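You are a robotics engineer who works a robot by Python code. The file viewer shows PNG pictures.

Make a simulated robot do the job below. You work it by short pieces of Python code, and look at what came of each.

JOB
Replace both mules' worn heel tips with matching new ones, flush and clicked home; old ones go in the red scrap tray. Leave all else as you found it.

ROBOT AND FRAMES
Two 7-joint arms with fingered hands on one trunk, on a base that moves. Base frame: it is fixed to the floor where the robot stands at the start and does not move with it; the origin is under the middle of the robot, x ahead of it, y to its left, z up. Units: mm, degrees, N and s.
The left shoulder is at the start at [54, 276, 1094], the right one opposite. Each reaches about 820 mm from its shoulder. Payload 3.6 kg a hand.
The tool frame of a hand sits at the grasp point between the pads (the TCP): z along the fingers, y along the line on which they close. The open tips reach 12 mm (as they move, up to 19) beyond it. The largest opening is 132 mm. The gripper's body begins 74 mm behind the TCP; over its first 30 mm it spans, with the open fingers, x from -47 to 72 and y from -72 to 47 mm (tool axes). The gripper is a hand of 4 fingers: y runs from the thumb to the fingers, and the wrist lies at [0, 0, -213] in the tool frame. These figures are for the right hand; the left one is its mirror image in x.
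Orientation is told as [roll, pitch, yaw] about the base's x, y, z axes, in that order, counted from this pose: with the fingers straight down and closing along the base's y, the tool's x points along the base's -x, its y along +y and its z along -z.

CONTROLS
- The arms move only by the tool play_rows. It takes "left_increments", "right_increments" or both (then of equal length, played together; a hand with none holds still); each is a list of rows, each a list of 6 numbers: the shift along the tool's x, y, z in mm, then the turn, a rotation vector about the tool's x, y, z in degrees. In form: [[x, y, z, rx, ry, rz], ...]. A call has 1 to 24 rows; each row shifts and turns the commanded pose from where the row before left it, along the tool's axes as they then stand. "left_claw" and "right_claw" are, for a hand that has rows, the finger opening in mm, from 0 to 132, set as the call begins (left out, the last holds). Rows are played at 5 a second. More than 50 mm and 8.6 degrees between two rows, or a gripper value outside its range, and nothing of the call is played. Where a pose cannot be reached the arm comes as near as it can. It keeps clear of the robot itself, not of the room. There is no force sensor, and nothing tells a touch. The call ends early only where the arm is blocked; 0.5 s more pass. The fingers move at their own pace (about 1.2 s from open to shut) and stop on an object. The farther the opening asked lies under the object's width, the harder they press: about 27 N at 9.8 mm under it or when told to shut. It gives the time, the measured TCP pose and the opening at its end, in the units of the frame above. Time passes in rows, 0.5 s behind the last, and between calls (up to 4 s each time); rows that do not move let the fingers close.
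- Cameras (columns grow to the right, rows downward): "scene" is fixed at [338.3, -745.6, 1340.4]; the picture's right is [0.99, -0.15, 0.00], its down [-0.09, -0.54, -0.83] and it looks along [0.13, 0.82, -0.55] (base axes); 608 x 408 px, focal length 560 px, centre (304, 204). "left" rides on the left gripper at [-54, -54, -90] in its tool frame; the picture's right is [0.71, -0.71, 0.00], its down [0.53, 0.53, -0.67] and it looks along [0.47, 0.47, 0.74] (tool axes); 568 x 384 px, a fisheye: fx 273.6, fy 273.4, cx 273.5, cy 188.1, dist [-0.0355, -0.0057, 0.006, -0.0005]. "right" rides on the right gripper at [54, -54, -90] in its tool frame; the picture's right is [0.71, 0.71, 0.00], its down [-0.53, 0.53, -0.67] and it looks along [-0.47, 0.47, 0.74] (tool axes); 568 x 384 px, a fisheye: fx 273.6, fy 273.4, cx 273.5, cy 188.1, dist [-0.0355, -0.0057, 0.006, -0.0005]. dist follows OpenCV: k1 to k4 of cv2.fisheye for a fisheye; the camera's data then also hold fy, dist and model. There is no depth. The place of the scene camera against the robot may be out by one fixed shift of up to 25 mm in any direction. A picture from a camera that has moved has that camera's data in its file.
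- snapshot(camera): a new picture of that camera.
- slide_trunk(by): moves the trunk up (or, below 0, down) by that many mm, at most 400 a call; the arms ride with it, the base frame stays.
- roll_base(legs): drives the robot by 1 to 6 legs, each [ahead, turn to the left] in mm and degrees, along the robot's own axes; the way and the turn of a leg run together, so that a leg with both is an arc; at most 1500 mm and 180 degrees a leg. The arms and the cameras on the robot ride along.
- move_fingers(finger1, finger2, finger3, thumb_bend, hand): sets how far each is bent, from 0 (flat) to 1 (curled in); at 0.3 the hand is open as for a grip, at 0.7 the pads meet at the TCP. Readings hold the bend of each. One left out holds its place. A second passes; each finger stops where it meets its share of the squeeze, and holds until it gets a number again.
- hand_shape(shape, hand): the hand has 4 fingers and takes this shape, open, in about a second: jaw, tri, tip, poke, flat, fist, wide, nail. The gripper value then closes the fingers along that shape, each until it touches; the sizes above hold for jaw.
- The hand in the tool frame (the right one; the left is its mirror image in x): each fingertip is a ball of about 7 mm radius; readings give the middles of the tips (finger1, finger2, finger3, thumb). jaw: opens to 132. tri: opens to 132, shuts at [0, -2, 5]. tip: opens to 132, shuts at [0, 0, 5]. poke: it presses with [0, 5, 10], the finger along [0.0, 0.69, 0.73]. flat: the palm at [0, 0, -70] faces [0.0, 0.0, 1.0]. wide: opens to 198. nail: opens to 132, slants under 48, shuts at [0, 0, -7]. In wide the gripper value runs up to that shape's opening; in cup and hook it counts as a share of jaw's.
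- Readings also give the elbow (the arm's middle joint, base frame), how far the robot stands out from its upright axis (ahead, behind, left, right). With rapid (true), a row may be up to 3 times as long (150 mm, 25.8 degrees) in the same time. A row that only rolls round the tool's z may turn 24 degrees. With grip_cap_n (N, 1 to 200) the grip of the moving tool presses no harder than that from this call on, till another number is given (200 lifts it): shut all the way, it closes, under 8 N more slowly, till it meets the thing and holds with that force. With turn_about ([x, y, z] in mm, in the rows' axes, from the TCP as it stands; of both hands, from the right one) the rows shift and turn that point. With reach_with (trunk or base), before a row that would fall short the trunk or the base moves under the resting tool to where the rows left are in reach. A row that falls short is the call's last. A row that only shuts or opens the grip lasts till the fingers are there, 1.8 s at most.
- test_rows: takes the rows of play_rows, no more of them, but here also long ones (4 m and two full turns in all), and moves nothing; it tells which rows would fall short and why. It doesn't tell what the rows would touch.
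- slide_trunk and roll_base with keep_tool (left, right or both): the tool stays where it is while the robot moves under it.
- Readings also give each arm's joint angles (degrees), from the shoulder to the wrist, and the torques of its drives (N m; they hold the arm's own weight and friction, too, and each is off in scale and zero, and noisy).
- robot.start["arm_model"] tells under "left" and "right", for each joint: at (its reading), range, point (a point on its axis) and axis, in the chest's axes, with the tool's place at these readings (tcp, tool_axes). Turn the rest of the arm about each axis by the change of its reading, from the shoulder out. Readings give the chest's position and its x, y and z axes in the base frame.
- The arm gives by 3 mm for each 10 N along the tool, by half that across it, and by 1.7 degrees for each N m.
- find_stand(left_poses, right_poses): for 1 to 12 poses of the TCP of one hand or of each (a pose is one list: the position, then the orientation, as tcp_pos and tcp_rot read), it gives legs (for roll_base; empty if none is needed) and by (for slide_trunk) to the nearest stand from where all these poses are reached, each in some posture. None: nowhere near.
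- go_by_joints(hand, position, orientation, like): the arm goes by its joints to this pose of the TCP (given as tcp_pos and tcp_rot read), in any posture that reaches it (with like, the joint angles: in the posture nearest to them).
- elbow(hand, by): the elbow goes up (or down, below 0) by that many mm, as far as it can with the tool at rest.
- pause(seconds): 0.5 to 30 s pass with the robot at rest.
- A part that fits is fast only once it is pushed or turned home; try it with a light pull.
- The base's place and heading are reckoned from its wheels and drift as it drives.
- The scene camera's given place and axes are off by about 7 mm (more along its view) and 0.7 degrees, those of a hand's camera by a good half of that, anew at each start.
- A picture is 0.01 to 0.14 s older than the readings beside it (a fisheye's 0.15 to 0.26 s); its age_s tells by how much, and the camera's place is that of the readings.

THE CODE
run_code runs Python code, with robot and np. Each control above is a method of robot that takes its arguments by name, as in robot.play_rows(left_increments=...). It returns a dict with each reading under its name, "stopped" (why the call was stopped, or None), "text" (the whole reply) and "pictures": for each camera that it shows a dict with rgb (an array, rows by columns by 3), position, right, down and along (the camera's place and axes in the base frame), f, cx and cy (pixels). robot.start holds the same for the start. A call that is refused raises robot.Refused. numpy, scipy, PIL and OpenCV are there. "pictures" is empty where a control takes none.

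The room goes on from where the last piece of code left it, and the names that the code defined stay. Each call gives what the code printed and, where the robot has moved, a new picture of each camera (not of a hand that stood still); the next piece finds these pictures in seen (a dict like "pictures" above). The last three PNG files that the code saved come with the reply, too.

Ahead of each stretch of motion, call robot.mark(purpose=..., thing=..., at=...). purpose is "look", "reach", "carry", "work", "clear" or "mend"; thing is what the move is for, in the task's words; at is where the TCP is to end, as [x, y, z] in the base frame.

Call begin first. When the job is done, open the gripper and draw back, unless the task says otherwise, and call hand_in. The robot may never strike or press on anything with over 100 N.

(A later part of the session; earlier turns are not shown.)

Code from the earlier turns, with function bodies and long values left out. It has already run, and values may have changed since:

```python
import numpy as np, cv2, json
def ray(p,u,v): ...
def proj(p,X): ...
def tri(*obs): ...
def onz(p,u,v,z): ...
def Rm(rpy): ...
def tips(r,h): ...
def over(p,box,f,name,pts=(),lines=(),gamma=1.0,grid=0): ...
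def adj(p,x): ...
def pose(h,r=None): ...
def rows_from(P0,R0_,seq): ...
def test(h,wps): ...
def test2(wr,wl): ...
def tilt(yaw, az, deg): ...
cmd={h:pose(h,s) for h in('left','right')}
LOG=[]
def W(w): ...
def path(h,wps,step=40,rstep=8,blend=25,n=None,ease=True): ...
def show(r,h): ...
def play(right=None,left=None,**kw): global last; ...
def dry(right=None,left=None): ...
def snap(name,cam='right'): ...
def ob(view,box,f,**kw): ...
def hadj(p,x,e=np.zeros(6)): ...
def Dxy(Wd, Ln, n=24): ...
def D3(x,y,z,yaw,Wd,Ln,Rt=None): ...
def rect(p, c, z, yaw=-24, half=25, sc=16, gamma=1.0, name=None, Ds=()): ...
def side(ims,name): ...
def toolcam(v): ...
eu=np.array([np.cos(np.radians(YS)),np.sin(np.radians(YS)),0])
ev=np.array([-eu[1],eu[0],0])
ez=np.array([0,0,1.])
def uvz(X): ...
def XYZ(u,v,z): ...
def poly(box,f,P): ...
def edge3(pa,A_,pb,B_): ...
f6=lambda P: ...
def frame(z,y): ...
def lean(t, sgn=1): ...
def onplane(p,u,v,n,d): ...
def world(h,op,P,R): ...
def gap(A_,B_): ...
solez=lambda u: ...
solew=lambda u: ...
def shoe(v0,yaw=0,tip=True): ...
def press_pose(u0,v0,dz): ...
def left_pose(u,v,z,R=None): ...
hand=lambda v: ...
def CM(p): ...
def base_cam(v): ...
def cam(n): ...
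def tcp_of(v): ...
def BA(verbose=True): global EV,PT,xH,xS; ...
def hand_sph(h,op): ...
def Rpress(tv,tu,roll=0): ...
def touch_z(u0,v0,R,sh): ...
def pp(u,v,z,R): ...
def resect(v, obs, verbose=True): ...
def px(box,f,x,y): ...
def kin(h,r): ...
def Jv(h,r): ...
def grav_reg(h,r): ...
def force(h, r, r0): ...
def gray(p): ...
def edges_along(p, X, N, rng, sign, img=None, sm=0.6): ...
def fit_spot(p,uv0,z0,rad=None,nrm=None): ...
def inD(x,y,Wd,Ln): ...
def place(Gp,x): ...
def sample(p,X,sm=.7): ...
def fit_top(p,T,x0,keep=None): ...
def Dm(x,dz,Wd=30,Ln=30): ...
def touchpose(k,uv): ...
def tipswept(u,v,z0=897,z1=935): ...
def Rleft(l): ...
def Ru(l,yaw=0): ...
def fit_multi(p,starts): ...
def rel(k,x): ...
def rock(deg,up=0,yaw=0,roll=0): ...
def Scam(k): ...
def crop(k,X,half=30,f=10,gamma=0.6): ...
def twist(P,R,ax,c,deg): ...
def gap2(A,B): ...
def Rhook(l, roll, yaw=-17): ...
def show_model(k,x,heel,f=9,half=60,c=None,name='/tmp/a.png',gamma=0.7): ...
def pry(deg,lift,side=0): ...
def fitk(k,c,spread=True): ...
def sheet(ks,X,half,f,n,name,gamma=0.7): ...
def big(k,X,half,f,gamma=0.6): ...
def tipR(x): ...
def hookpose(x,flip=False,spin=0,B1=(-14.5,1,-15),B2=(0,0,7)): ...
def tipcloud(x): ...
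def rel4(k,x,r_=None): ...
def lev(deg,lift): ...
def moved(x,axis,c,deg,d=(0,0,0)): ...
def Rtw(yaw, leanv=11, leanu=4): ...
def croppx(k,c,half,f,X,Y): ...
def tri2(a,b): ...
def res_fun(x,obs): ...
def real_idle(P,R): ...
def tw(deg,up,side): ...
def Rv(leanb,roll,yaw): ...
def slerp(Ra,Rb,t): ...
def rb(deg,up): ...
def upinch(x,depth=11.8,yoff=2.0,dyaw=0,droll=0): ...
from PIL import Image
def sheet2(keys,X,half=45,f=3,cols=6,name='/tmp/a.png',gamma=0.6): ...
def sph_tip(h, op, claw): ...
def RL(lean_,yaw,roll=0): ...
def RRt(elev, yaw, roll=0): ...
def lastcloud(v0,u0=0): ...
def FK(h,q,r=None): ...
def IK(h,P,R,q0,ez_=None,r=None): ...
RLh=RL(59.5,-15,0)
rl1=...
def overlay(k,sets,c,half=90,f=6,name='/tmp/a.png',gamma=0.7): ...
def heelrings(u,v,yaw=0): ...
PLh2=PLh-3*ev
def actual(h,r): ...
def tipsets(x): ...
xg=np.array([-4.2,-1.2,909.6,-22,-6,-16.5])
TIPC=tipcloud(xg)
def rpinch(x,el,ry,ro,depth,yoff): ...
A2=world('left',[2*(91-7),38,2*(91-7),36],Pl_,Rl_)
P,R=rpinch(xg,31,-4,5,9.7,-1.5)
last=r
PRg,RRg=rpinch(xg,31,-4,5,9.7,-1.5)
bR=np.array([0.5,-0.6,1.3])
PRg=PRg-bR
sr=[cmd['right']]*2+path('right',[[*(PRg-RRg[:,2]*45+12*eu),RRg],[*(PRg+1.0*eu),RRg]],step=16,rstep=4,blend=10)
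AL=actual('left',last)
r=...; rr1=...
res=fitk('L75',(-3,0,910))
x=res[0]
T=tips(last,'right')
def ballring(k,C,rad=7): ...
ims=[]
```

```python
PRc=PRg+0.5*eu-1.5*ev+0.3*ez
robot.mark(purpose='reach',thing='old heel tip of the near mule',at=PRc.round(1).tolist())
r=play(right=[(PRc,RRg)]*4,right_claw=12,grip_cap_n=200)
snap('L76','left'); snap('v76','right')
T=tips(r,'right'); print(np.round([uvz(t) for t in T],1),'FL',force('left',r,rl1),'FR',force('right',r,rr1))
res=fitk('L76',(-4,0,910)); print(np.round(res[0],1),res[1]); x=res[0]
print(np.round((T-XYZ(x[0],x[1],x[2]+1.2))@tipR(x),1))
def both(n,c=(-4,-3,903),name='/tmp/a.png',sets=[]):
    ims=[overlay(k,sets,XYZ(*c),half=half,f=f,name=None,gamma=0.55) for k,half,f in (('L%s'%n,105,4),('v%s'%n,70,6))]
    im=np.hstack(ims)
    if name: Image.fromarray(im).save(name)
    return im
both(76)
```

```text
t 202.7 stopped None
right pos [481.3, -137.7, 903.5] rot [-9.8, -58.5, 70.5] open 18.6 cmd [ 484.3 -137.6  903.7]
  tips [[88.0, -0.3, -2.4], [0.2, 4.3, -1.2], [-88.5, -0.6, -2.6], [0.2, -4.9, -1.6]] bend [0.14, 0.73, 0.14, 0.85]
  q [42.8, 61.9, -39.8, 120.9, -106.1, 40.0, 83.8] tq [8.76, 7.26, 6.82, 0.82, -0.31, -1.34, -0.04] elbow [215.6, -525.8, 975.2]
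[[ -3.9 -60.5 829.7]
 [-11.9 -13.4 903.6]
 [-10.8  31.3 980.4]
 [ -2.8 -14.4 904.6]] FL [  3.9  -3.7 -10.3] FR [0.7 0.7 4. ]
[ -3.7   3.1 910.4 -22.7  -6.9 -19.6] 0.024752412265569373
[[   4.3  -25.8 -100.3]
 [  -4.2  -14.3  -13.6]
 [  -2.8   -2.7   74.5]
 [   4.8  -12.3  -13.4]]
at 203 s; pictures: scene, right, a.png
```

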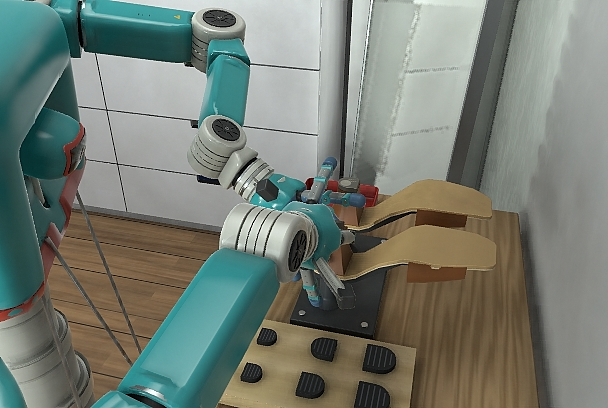

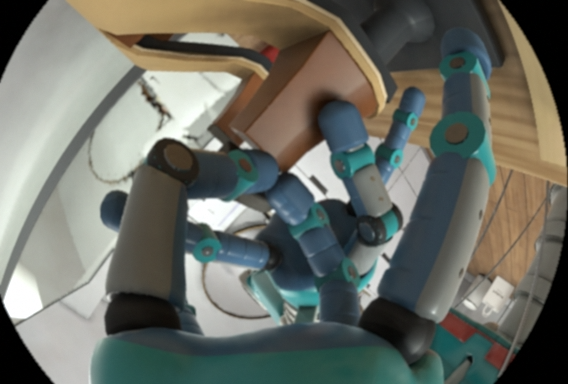

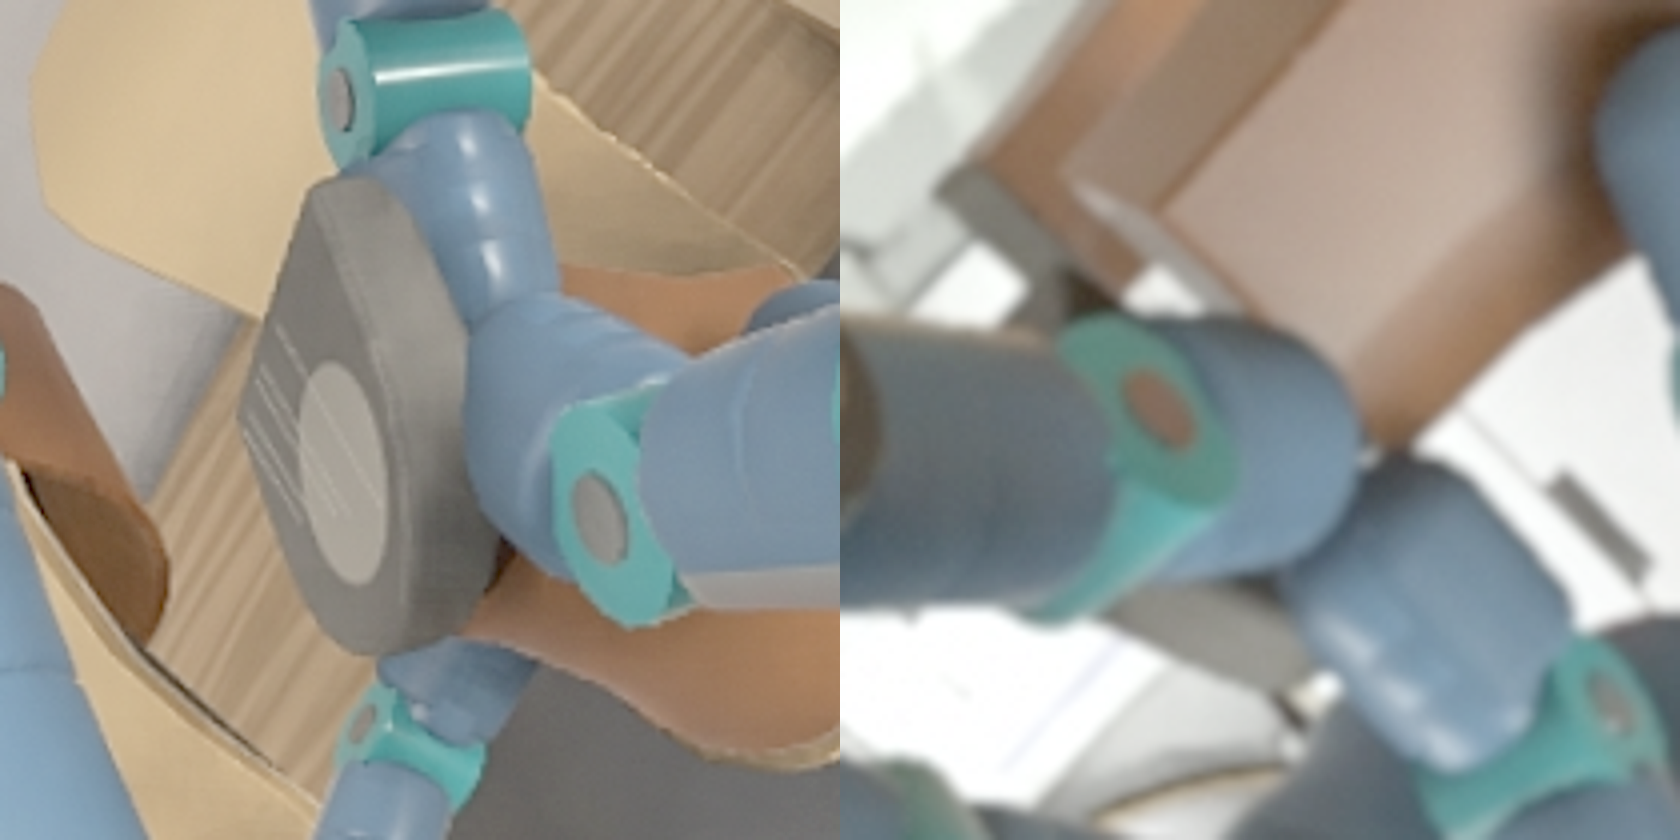

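```python
def nrm(deg): return ev*np.sin(np.radians(deg))+ez*np.cos(np.radians(deg))
PLc=cmd['left'][0].copy(); PRp=cmd['right'][0].copy()
sl=[(PLc-ez*d,RLh) for d in (2.5,5,5,5)]
sr=[(PRp+nrm(25)*d,RRg) for d in (0,1.5,3,4.5)]
robot.mark(purpose='work',thing='jammed old tip of the near mule, levered out',at=sr[-1][0].round(1).tolist())
r=play(right=sr,left=sl)
def report(n,r,c=(-4,2,911),fit=True):
    snap('L%s'%n,'left'); snap('v%s'%n,'right')
    T=tips(r,'right'); print('Rtips',np.round([uvz(t) for t in T[[1,3]]],1).tolist(),'Ltips',np.round([uvz(t) for t in tips(r,'left')[[1,3]]],1).tolist(),'FL',force('left',r,rl1),'FR',force('right',r,rr1))
    print('err L',np.round(uvz(pose('left',r)[0])-uvz(cmd['left'][0]),1),'err R',np.round(uvz(pose('right',r)[0])-uvz(cmd['right'][0]),1))
    if fit:
        res=fitk('L%s'%n,c); x=res[0]; print(np.round(x,1),res[1]); print(np.round((T[[1,3]]-XYZ(x[0],x[1],x[2]+1.2))@tipR(x),1))
    both(n)
report(77,r)
```

```text
t 204.0 stopped None
right pos [482.1, -137.1, 905.3] rot [-10.0, -58.3, 70.7] open 11.7 cmd [ 485.1 -135.9  907.8]
  tips [[90.8, 0.2, -5.1], [-0.5, 8.8, 3.1], [-90.1, -0.1, -5.1], [0.6, -8.6, 3.5]] bend [0.11, 0.7, 0.12, 0.67]
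  q [43.3, 62.1, -39.6, 120.9, -105.9, 40.5, 84.0] tq [9.94, 5.67, 7.0, 1.5, -0.04, -1.72, 0.06] elbow [217.4, -525.2, 975.4]
left pos [492.5, -125.7, 867.3] rot [0.2, -60.4, -38.8] open 82.3 cmd [ 492.3 -125.5  860.9]
  tips [[-94.0, 0.2, -8.2], [-0.3, 26.0, 3.4], [94.2, 0.7, -7.3], [-0.3, -22.8, 2.7]] bend [0.07, 0.59, 0.09, 0.58]
  q [84.9, 19.9, -86.1, 101.1, -162.7, 58.6, -4.2] tq [5.34, -0.93, -1.37, -0.36, 2.63, -0.71, -0.19] elbow [365.0, 270.4, 1038.5]
Rtips [[-15.5, -8.2, 903.3], [1.9, -9.6, 903.8]] Ltips [[7.4, 27.3, 865.9], [-5.5, -19.7, 866.2]] FL [  4.7  -5.4 -20.5] FR [-0.4  4.3  4.6]
err L [ 0.2 -0.1  6.4] err R [-2.2 -2.4 -2.5]
[ -5.2   6.6 911.1 -24.4  -8.5 -21.1] 0.028171236779010577
[[ -6.7 -13.  -13.8]
 [  9.9  -7.8 -15.1]]
at 204 s; pictures: scene, right, a.png
```

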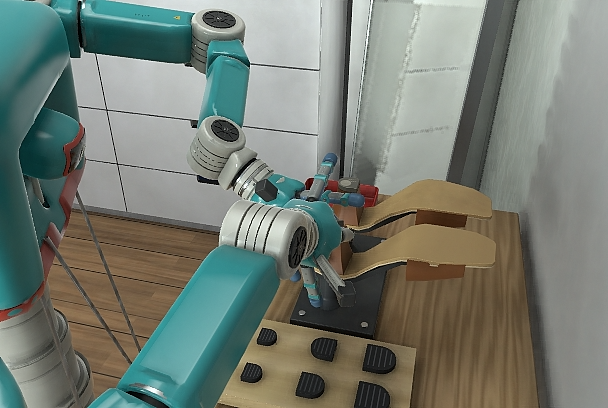

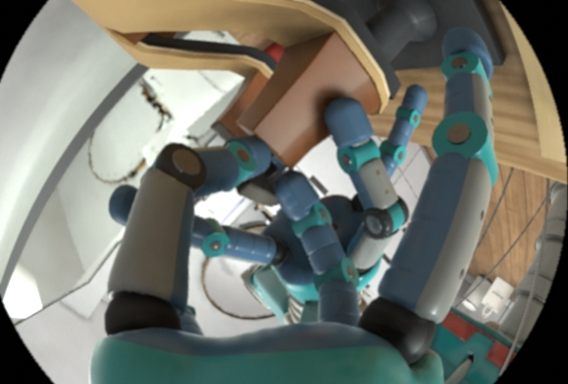

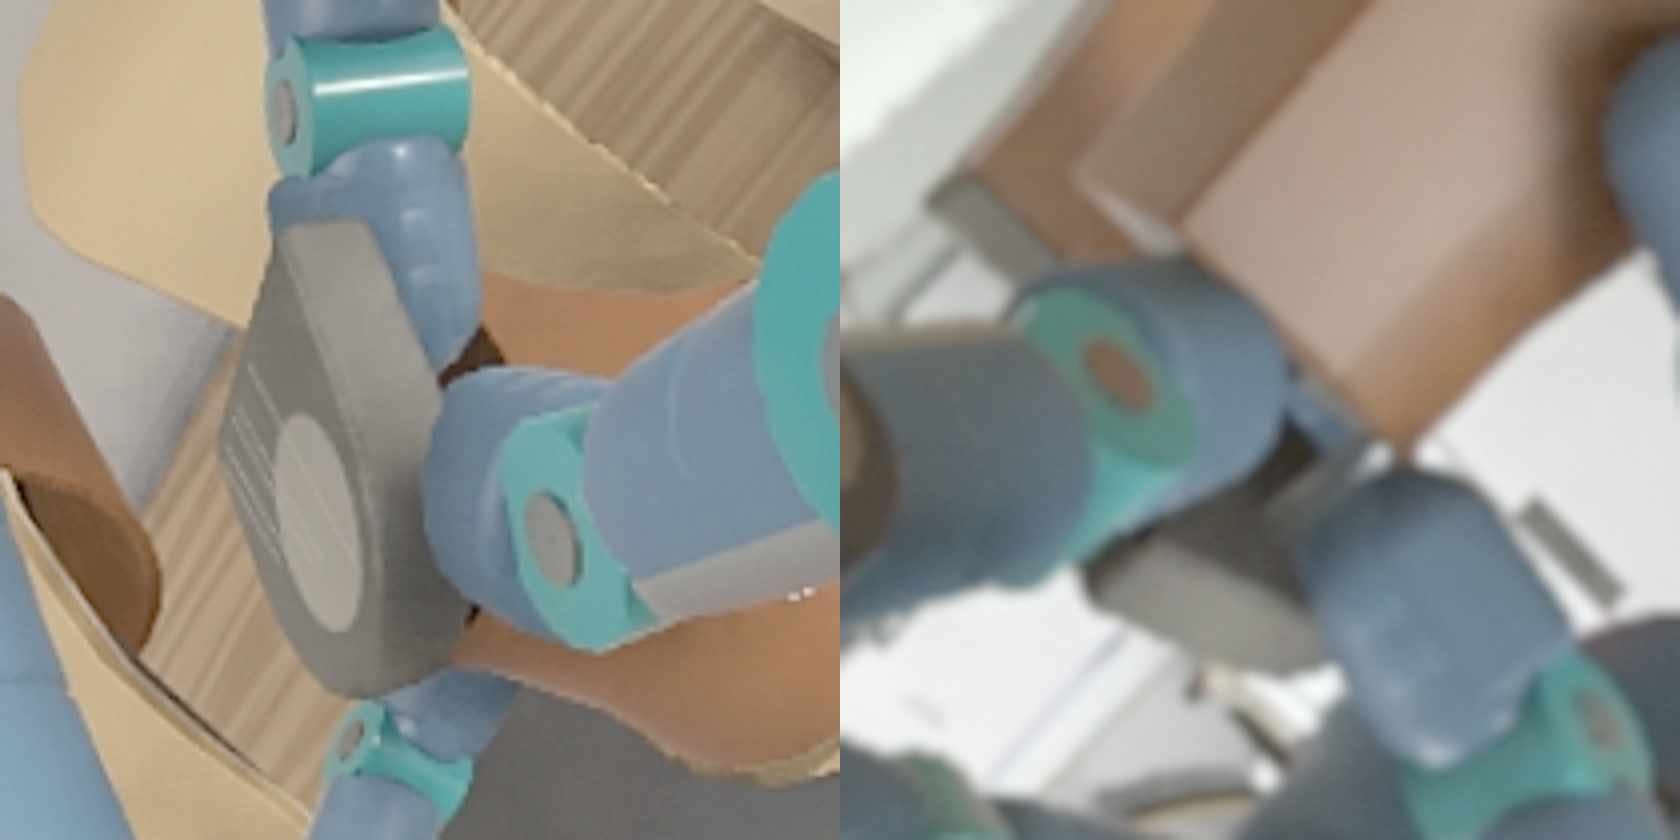

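```python
PRp=cmd['right'][0].copy()
sr=[(PRp+nrm(12)*d,RRg) for d in (1.5,3,4.5,6)]
robot.mark(purpose='work',thing='jammed old tip of the near mule, levered out',at=sr[-1][0].round(1).tolist())
r=play(right=sr); show(r,['left'])
report(78,r,c=(-5,7,912))
```

```text
t 205.3 stopped None
right pos [484.7, -137.1, 908.2] rot [-9.8, -58.0, 70.4] open 12.2 cmd [ 485.6 -134.7  913.6]
  tips [[91.6, 0.1, -6.1], [0.2, 9.3, 4.5], [-90.4, -0.3, -5.1], [0.0, -10.5, 5.5]] bend [0.09, 0.69, 0.1, 0.67]
  q [43.9, 61.9, -39.6, 120.8, -106.0, 41.3, 84.6] tq [11.73, 5.58, 8.71, 2.76, 0.64, -2.55, 0.03] elbow [222.3, -522.7, 978.2]
t 205.3 stopped None
left pos [492.7, -125.6, 867.6] rot [-0.4, -60.3, -38.5] open 82.4 cmd [ 492.3 -125.5  860.9]
  tips [[-94.0, 0.2, -8.2], [-0.9, 26.0, 4.5], [94.2, 0.7, -7.3], [-0.2, -21.9, 2.3]] bend [0.07, 0.58, 0.09, 0.58]
  q [84.9, 20.0, -86.0, 101.3, -162.6, 58.5, -4.1] tq [4.87, -0.68, -1.63, 0.04, 2.72, -0.67, -0.33] elbow [361.5, 273.5, 1037.9]
Rtips [[-13.4, -6.3, 904.8], [6.3, -6.7, 906.3]] Ltips [[8.8, 27.1, 866.1], [-5.6, -18.6, 866.7]] FL [  2.9  -4.7 -20.4] FR [-3.7  1.9 10.2]
err L [0.3 0.  6.7] err R [ 0.2 -2.5 -5.4]
[ -4.6   7.7 911.3 -26.   -7.9 -21.9] 0.031970197139864515
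[[ -5.2 -12.  -12.7]
 [ 13.5  -5.2 -12.5]]
at 205 s; pictures: scene, a.png
```

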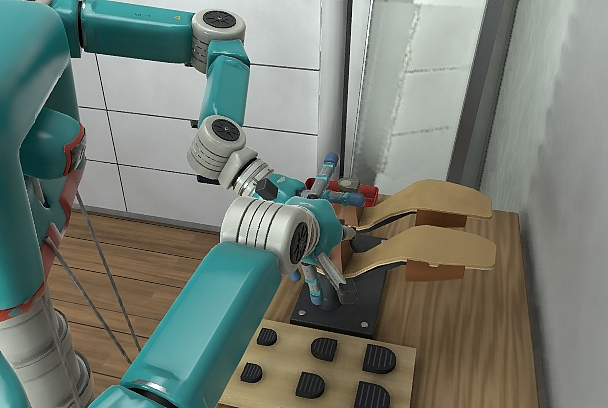

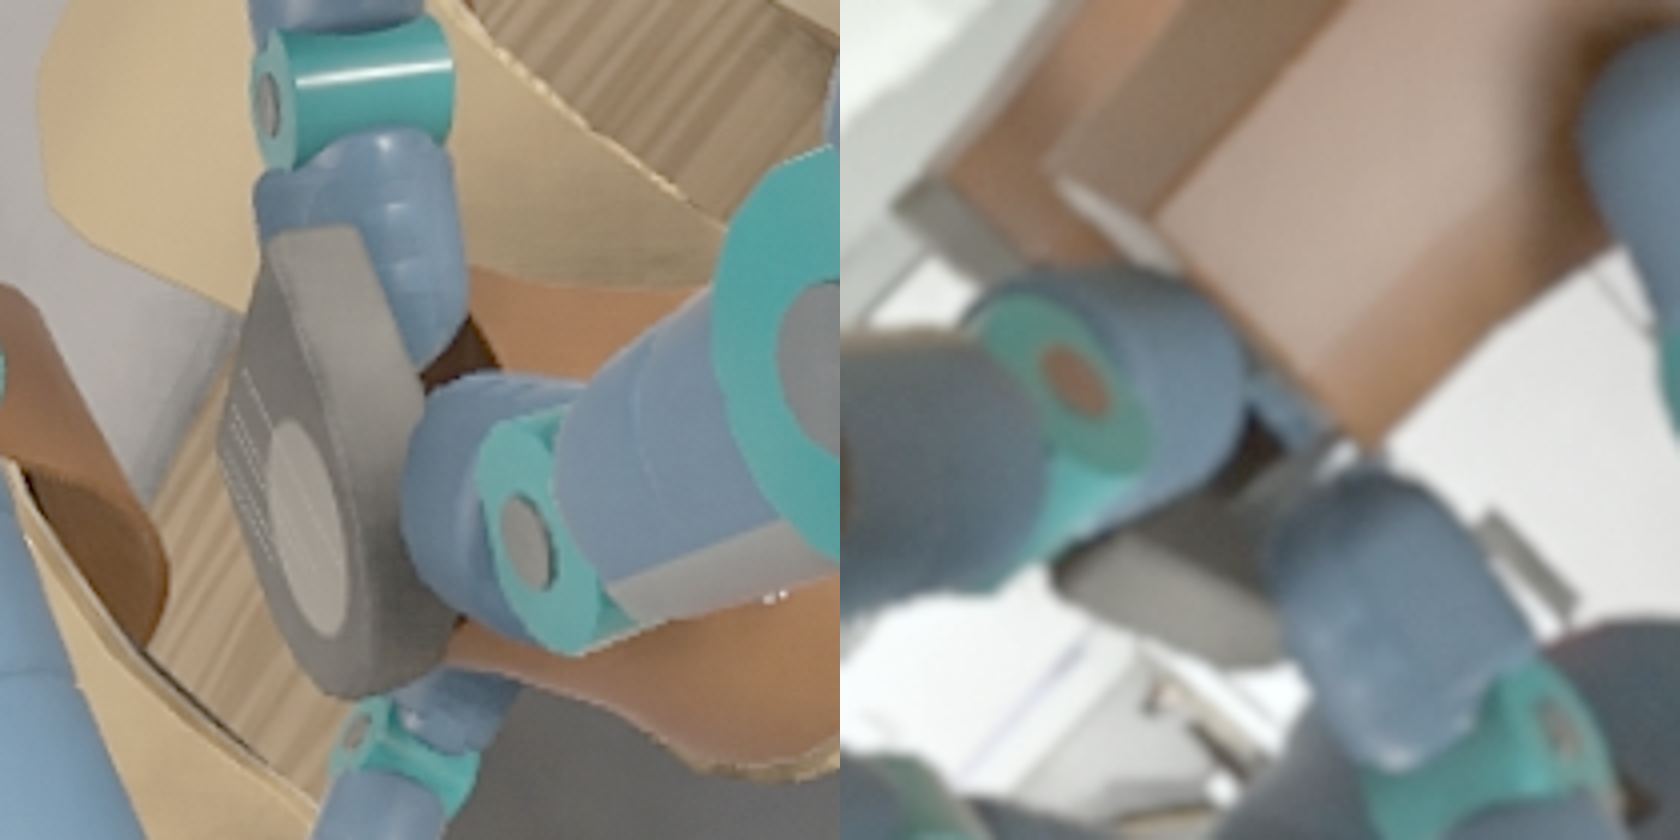

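```python
PRp=cmd['right'][0].copy(); PLc=cmd['left'][0].copy()
sr=[(PRp+(nrm(18)*7-1.0*eu)*t,RRg) for t in (.1,.3,.55,.8,1)]
sl=[(PLc-ez*2*t,RLh) for t in (.1,.3,.55,.8,1)]
robot.mark(purpose='work',thing='jammed old tip of the near mule, levered out',at=sr[-1][0].round(1).tolist())
r=play(right=sr,left=sl,right_claw=6)
report(79,r,c=(-5,8,912))
```

```text
t 206.8 stopped None
right pos [484.6, -136.0, 909.8] rot [-9.1, -57.4, 69.7] open 6.0 cmd [ 485.5 -132.3  920.3]
  tips [[89.2, 0.0, -4.6], [0.5, 8.4, 4.7], [-89.9, -0.7, -4.2], [0.3, -5.8, 3.8]] bend [0.13, 0.69, 0.12, 0.69]
  q [44.5, 61.7, -39.6, 121.0, -106.2, 42.4, 85.6] tq [13.95, 5.07, 11.92, 3.86, 0.25, -3.77, 0.01] elbow [221.7, -522.2, 980.7]
left pos [493.0, -125.9, 867.7] rot [-0.6, -60.4, -38.1] open 82.4 cmd [ 492.3 -125.5  858.9]
  tips [[-94.0, 0.2, -8.2], [0.9, 28.1, 4.8], [94.2, 0.7, -7.3], [0.0, -21.5, 1.9]] bend [0.07, 0.58, 0.09, 0.58]
  q [84.8, 20.0, -85.9, 101.2, -162.8, 58.4, -4.0] tq [3.61, -1.08, -3.07, -0.18, 3.29, -0.6, -0.37] elbow [361.5, 273.5, 1037.9]
Rtips [[-13.1, -5.4, 906.2], [0.9, -7.0, 908.0]] Ltips [[9.0, 29.2, 864.4], [-5.5, -18.2, 866.9]] FL [  3.2  -4.9 -23.8] FR [-3.   2.6 16.6]
err L [ 0.7 -0.1  8.8] err R [  0.7  -3.8 -10.5]
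[ -4.6  11.1 911.5 -27.6  -8.1 -22.9] 0.04079455989595211
[[ -3.6 -14.  -13.3]
 [ 10.2 -10.5 -12.9]]
at 207 s; pictures: scene, right, a.png
```

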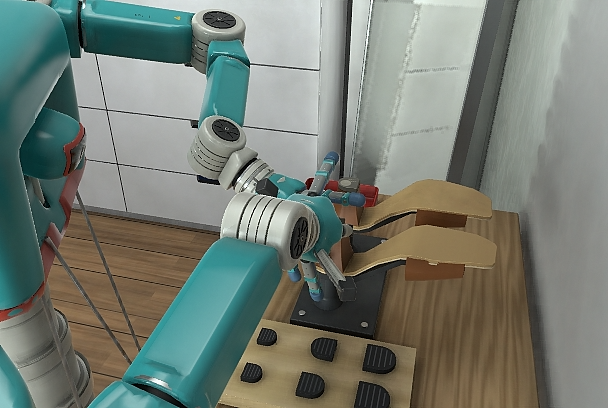

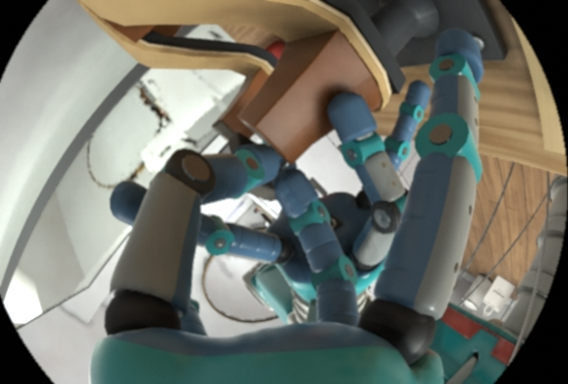

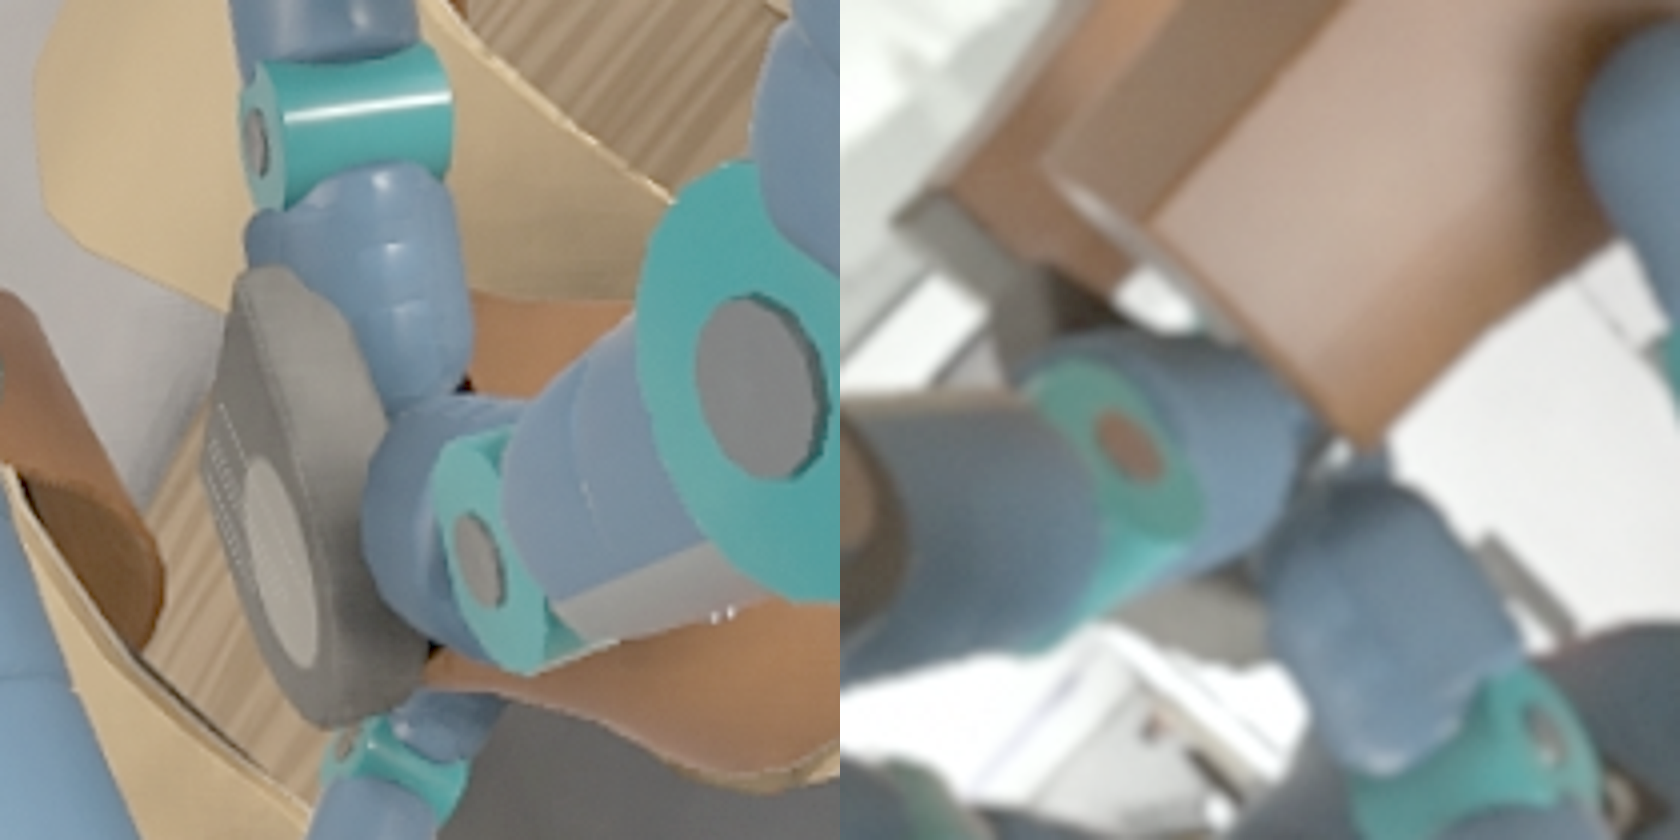

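```python
PRp=cmd['right'][0].copy(); PLc=cmd['left'][0].copy()
sr=[(PRp+(ev*a+ez*b+eu*c),RRg) for a,b,c in ((1.5,0.5,.3),(2.8,1.8,.6),(3.8,3.5,.8),(4.6,5.2,1),(5,6.5,1))]
sl=[(PLc-(ez*2.5+ev*1.0)*t,RLh) for t in (.1,.3,.55,.8,1)]
robot.mark(purpose='work',thing='jammed old tip of the near mule, levered out',at=sr[-1][0].round(1).tolist())
r=play(right=sr,left=sl)
report(80,r,c=(-5,12,912))
```

```text
t 208.1 stopped None
right pos [486.8, -132.0, 912.0] rot [-8.4, -56.9, 69.0] open 5.9 cmd [ 488.5 -128.2  926.8]
  tips [[92.4, -0.2, -7.2], [-0.1, 8.7, 4.7], [-92.2, 0.1, -8.1], [0.3, -5.8, 3.8]] bend [0.08, 0.69, 0.08, 0.68]
  q [45.7, 60.9, -39.8, 120.5, -106.3, 43.7, 86.5] tq [16.89, 3.71, 14.33, 3.83, -0.06, -4.84, 0.0] elbow [230.8, -517.0, 979.4]
left pos [493.6, -124.9, 868.5] rot [-0.5, -60.5, -38.0] open 81.7 cmd [ 491.9 -126.4  856.4]
  tips [[-94.0, 0.2, -8.2], [0.0, 31.3, 4.8], [94.2, 0.7, -7.3], [0.2, -17.8, 0.1]] bend [0.07, 0.56, 0.09, 0.59]
  q [84.7, 19.9, -85.8, 101.0, -163.0, 58.5, -4.0] tq [1.69, -3.7, -5.4, -0.15, 4.36, -0.93, -0.41] elbow [366.0, 273.2, 1039.6]
Rtips [[-13.0, -0.5, 908.9], [1.3, -2.5, 910.2]] Ltips [[10.3, 33.4, 866.0], [-6.0, -13.1, 868.4]] FL [  4.8  -7.9 -30.6] FR [-1.   7.  20.4]
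err L [ 0.9  2.  12.1] err R [  0.1  -4.2 -14.8]
[ -3.3  16.6 912.3 -29.7  -7.2 -22.9] 0.05792426616734884
[[ -4.  -15.3 -12.5]
 [ 10.  -11.7 -12.6]]
at 208 s; pictures: scene, right, a.png
```

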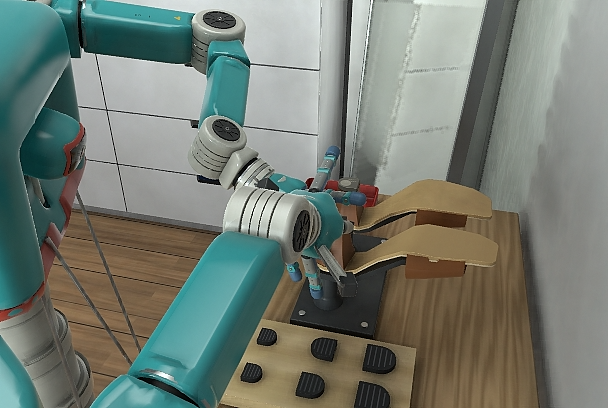

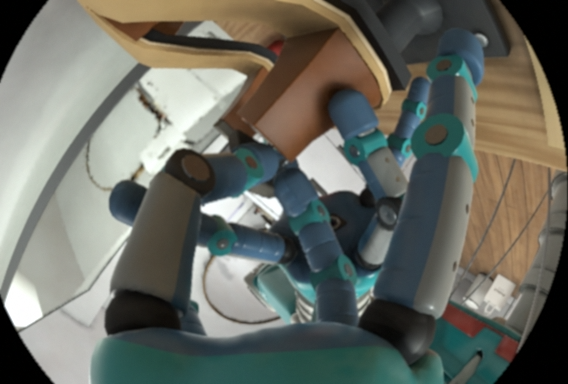

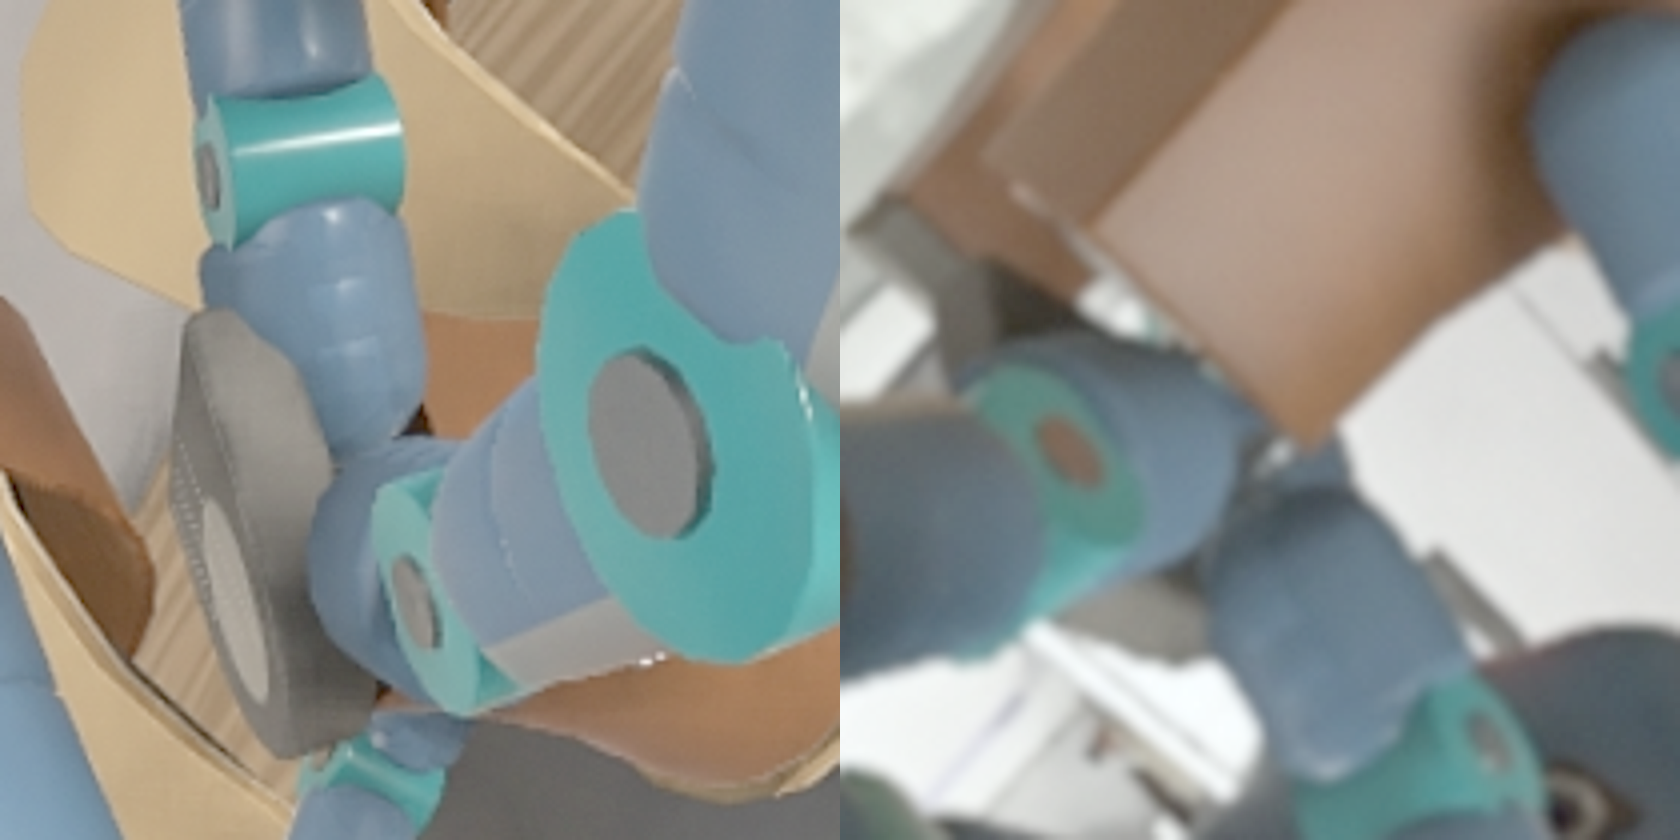

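```python
PRp=cmd['right'][0].copy(); PLc=cmd['left'][0].copy()
P77=PRc+nrm(25)*4.5
tgtR=P77-1.5*ez+0.5*ev+0.5*eu; tgtL=PLh2-ez*1.0-0.5*ev
ts=(.2,.45,.7,.9,1,1)
sr=[(PRp+(tgtR-PRp)*t,RRg) for t in ts]; sl=[(PLc+(tgtL-PLc)*t,RLh) for t in ts]
robot.mark(purpose='mend',thing='grip under the jammed old tip',at=sr[-1][0].round(1).tolist())
r=play(right=sr,left=sl,right_claw=13)
report(81,r,c=(-4,4,911))
```

```text
t 209.4 stopped None
right pos [486.5, -136.4, 907.8] rot [-10.3, -58.6, 71.0] open 13.6 cmd [ 485.7 -135.6  906.3]
  tips [[94.5, 0.3, -8.3], [-0.5, 13.1, 5.6], [-92.2, -0.9, -5.7], [0.7, -15.1, 5.3]] bend [0.06, 0.67, 0.08, 0.66]
  q [43.5, 61.4, -39.3, 120.4, -106.0, 40.8, 83.8] tq [8.14, 6.3, 5.48, 1.38, 0.26, -1.02, -0.06] elbow [220.8, -521.5, 974.0]
left pos [493.3, -125.1, 868.2] rot [0.3, -60.0, -38.7] open 81.7 cmd [ 492.1 -126.   864.9]
  tips [[-94.0, 0.2, -8.2], [-0.6, 29.9, 5.4], [94.2, 0.7, -7.3], [-0.4, -20.2, 1.6]] bend [0.07, 0.57, 0.09, 0.59]
  q [85.1, 19.8, -85.9, 101.0, -162.1, 58.8, -4.4] tq [7.59, -0.92, 1.3, 0.35, 1.42, -0.8, -0.18] elbow [363.9, 268.8, 1039.0]
Rtips [[-15.8, -3.4, 904.1], [12.3, -6.1, 905.9]] Ltips [[10.6, 31.6, 866.1], [-5.2, -16.1, 867.7]] FL [  3.7  -5.6 -13.7] FR [-2.1  1.4  2. ]
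err L [0.7 1.2 3.3] err R [ 1.1 -0.5  1.5]
[ 25.7  18.1 894.6 -38.6  -9.8   4.5] 0.14502670549177354
[[-42.4 -21.2   0.8]
 [-14.9 -24.9  -4.7]]
at 209 s; pictures: scene, right, a.png
```

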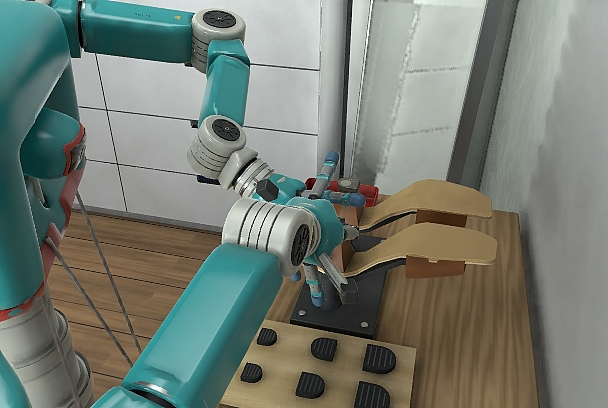

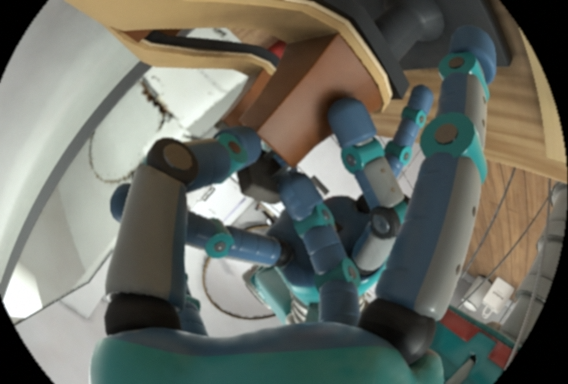

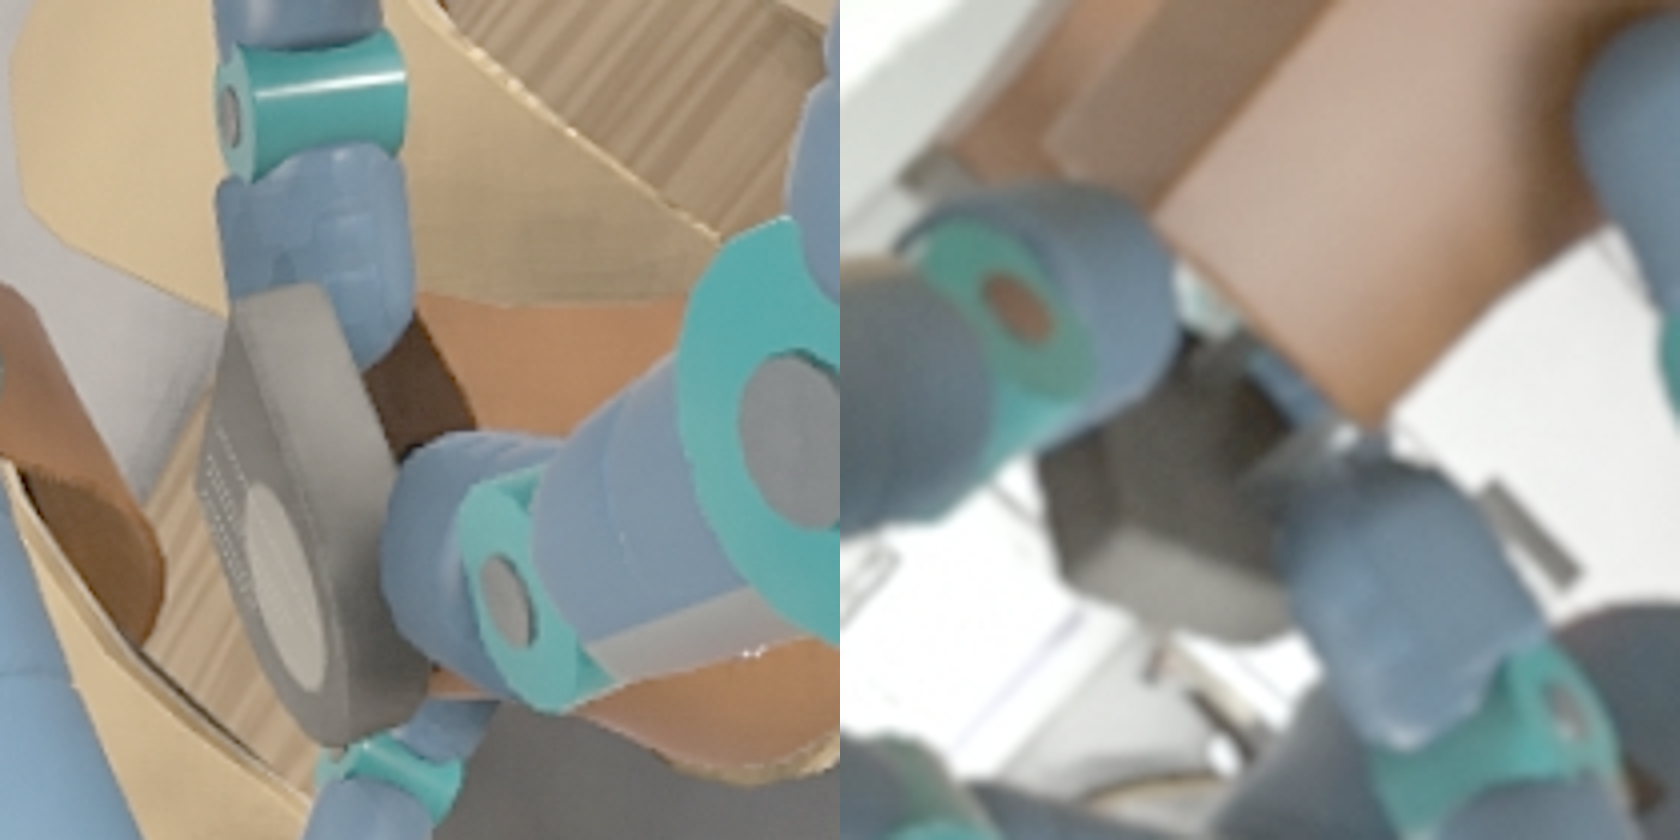

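```python
p=cam('L81'); res=fit_multi(p,[np.array([-4,v,912,ro,-8,-23.]) for v in (10,13,16) for ro in (-26,-30)]); x=res[0]; print(np.round(x,1),res[1])
T=tips(last,'right'); print(np.round((T[[1,3]]-XYZ(x[0],x[1],x[2]+1.2))@tipR(x),1))
def heel3(u,v,z,roll,yaw):
    h6=np.array([u,v,z,roll,0,yaw]); return [(Dm(h6,dz,Wd=w,Ln=l),(0,255,255),True) for dz,w,l in ((0,29,29),(-54,52,48))]
Image.fromarray(np.hstack([overlay(k,tipsets(x)+heel3(2,11,897.5,-4,-3),XYZ(-2,5,885),half=half,f=f,name=None,gamma=0.55) for k,half,f in (('L81',140,3),('v81',105,4))])).save('/tmp/a.png')
ims=[crop(k,XYZ(5,0,850),70,6,0.55) for k in ('v75','v81')]
Image.fromarray(np.hstack(ims)).save('/tmp/b.png')
```

```text
[ -5.6  12.6 911.2 -27.1  -9.6 -23.5] 0.040445290940876726
[[ -5.8 -13.8 -14.2]
 [ 21.   -5.  -15.8]]
at 209 s; pictures: a.png, b.png
```

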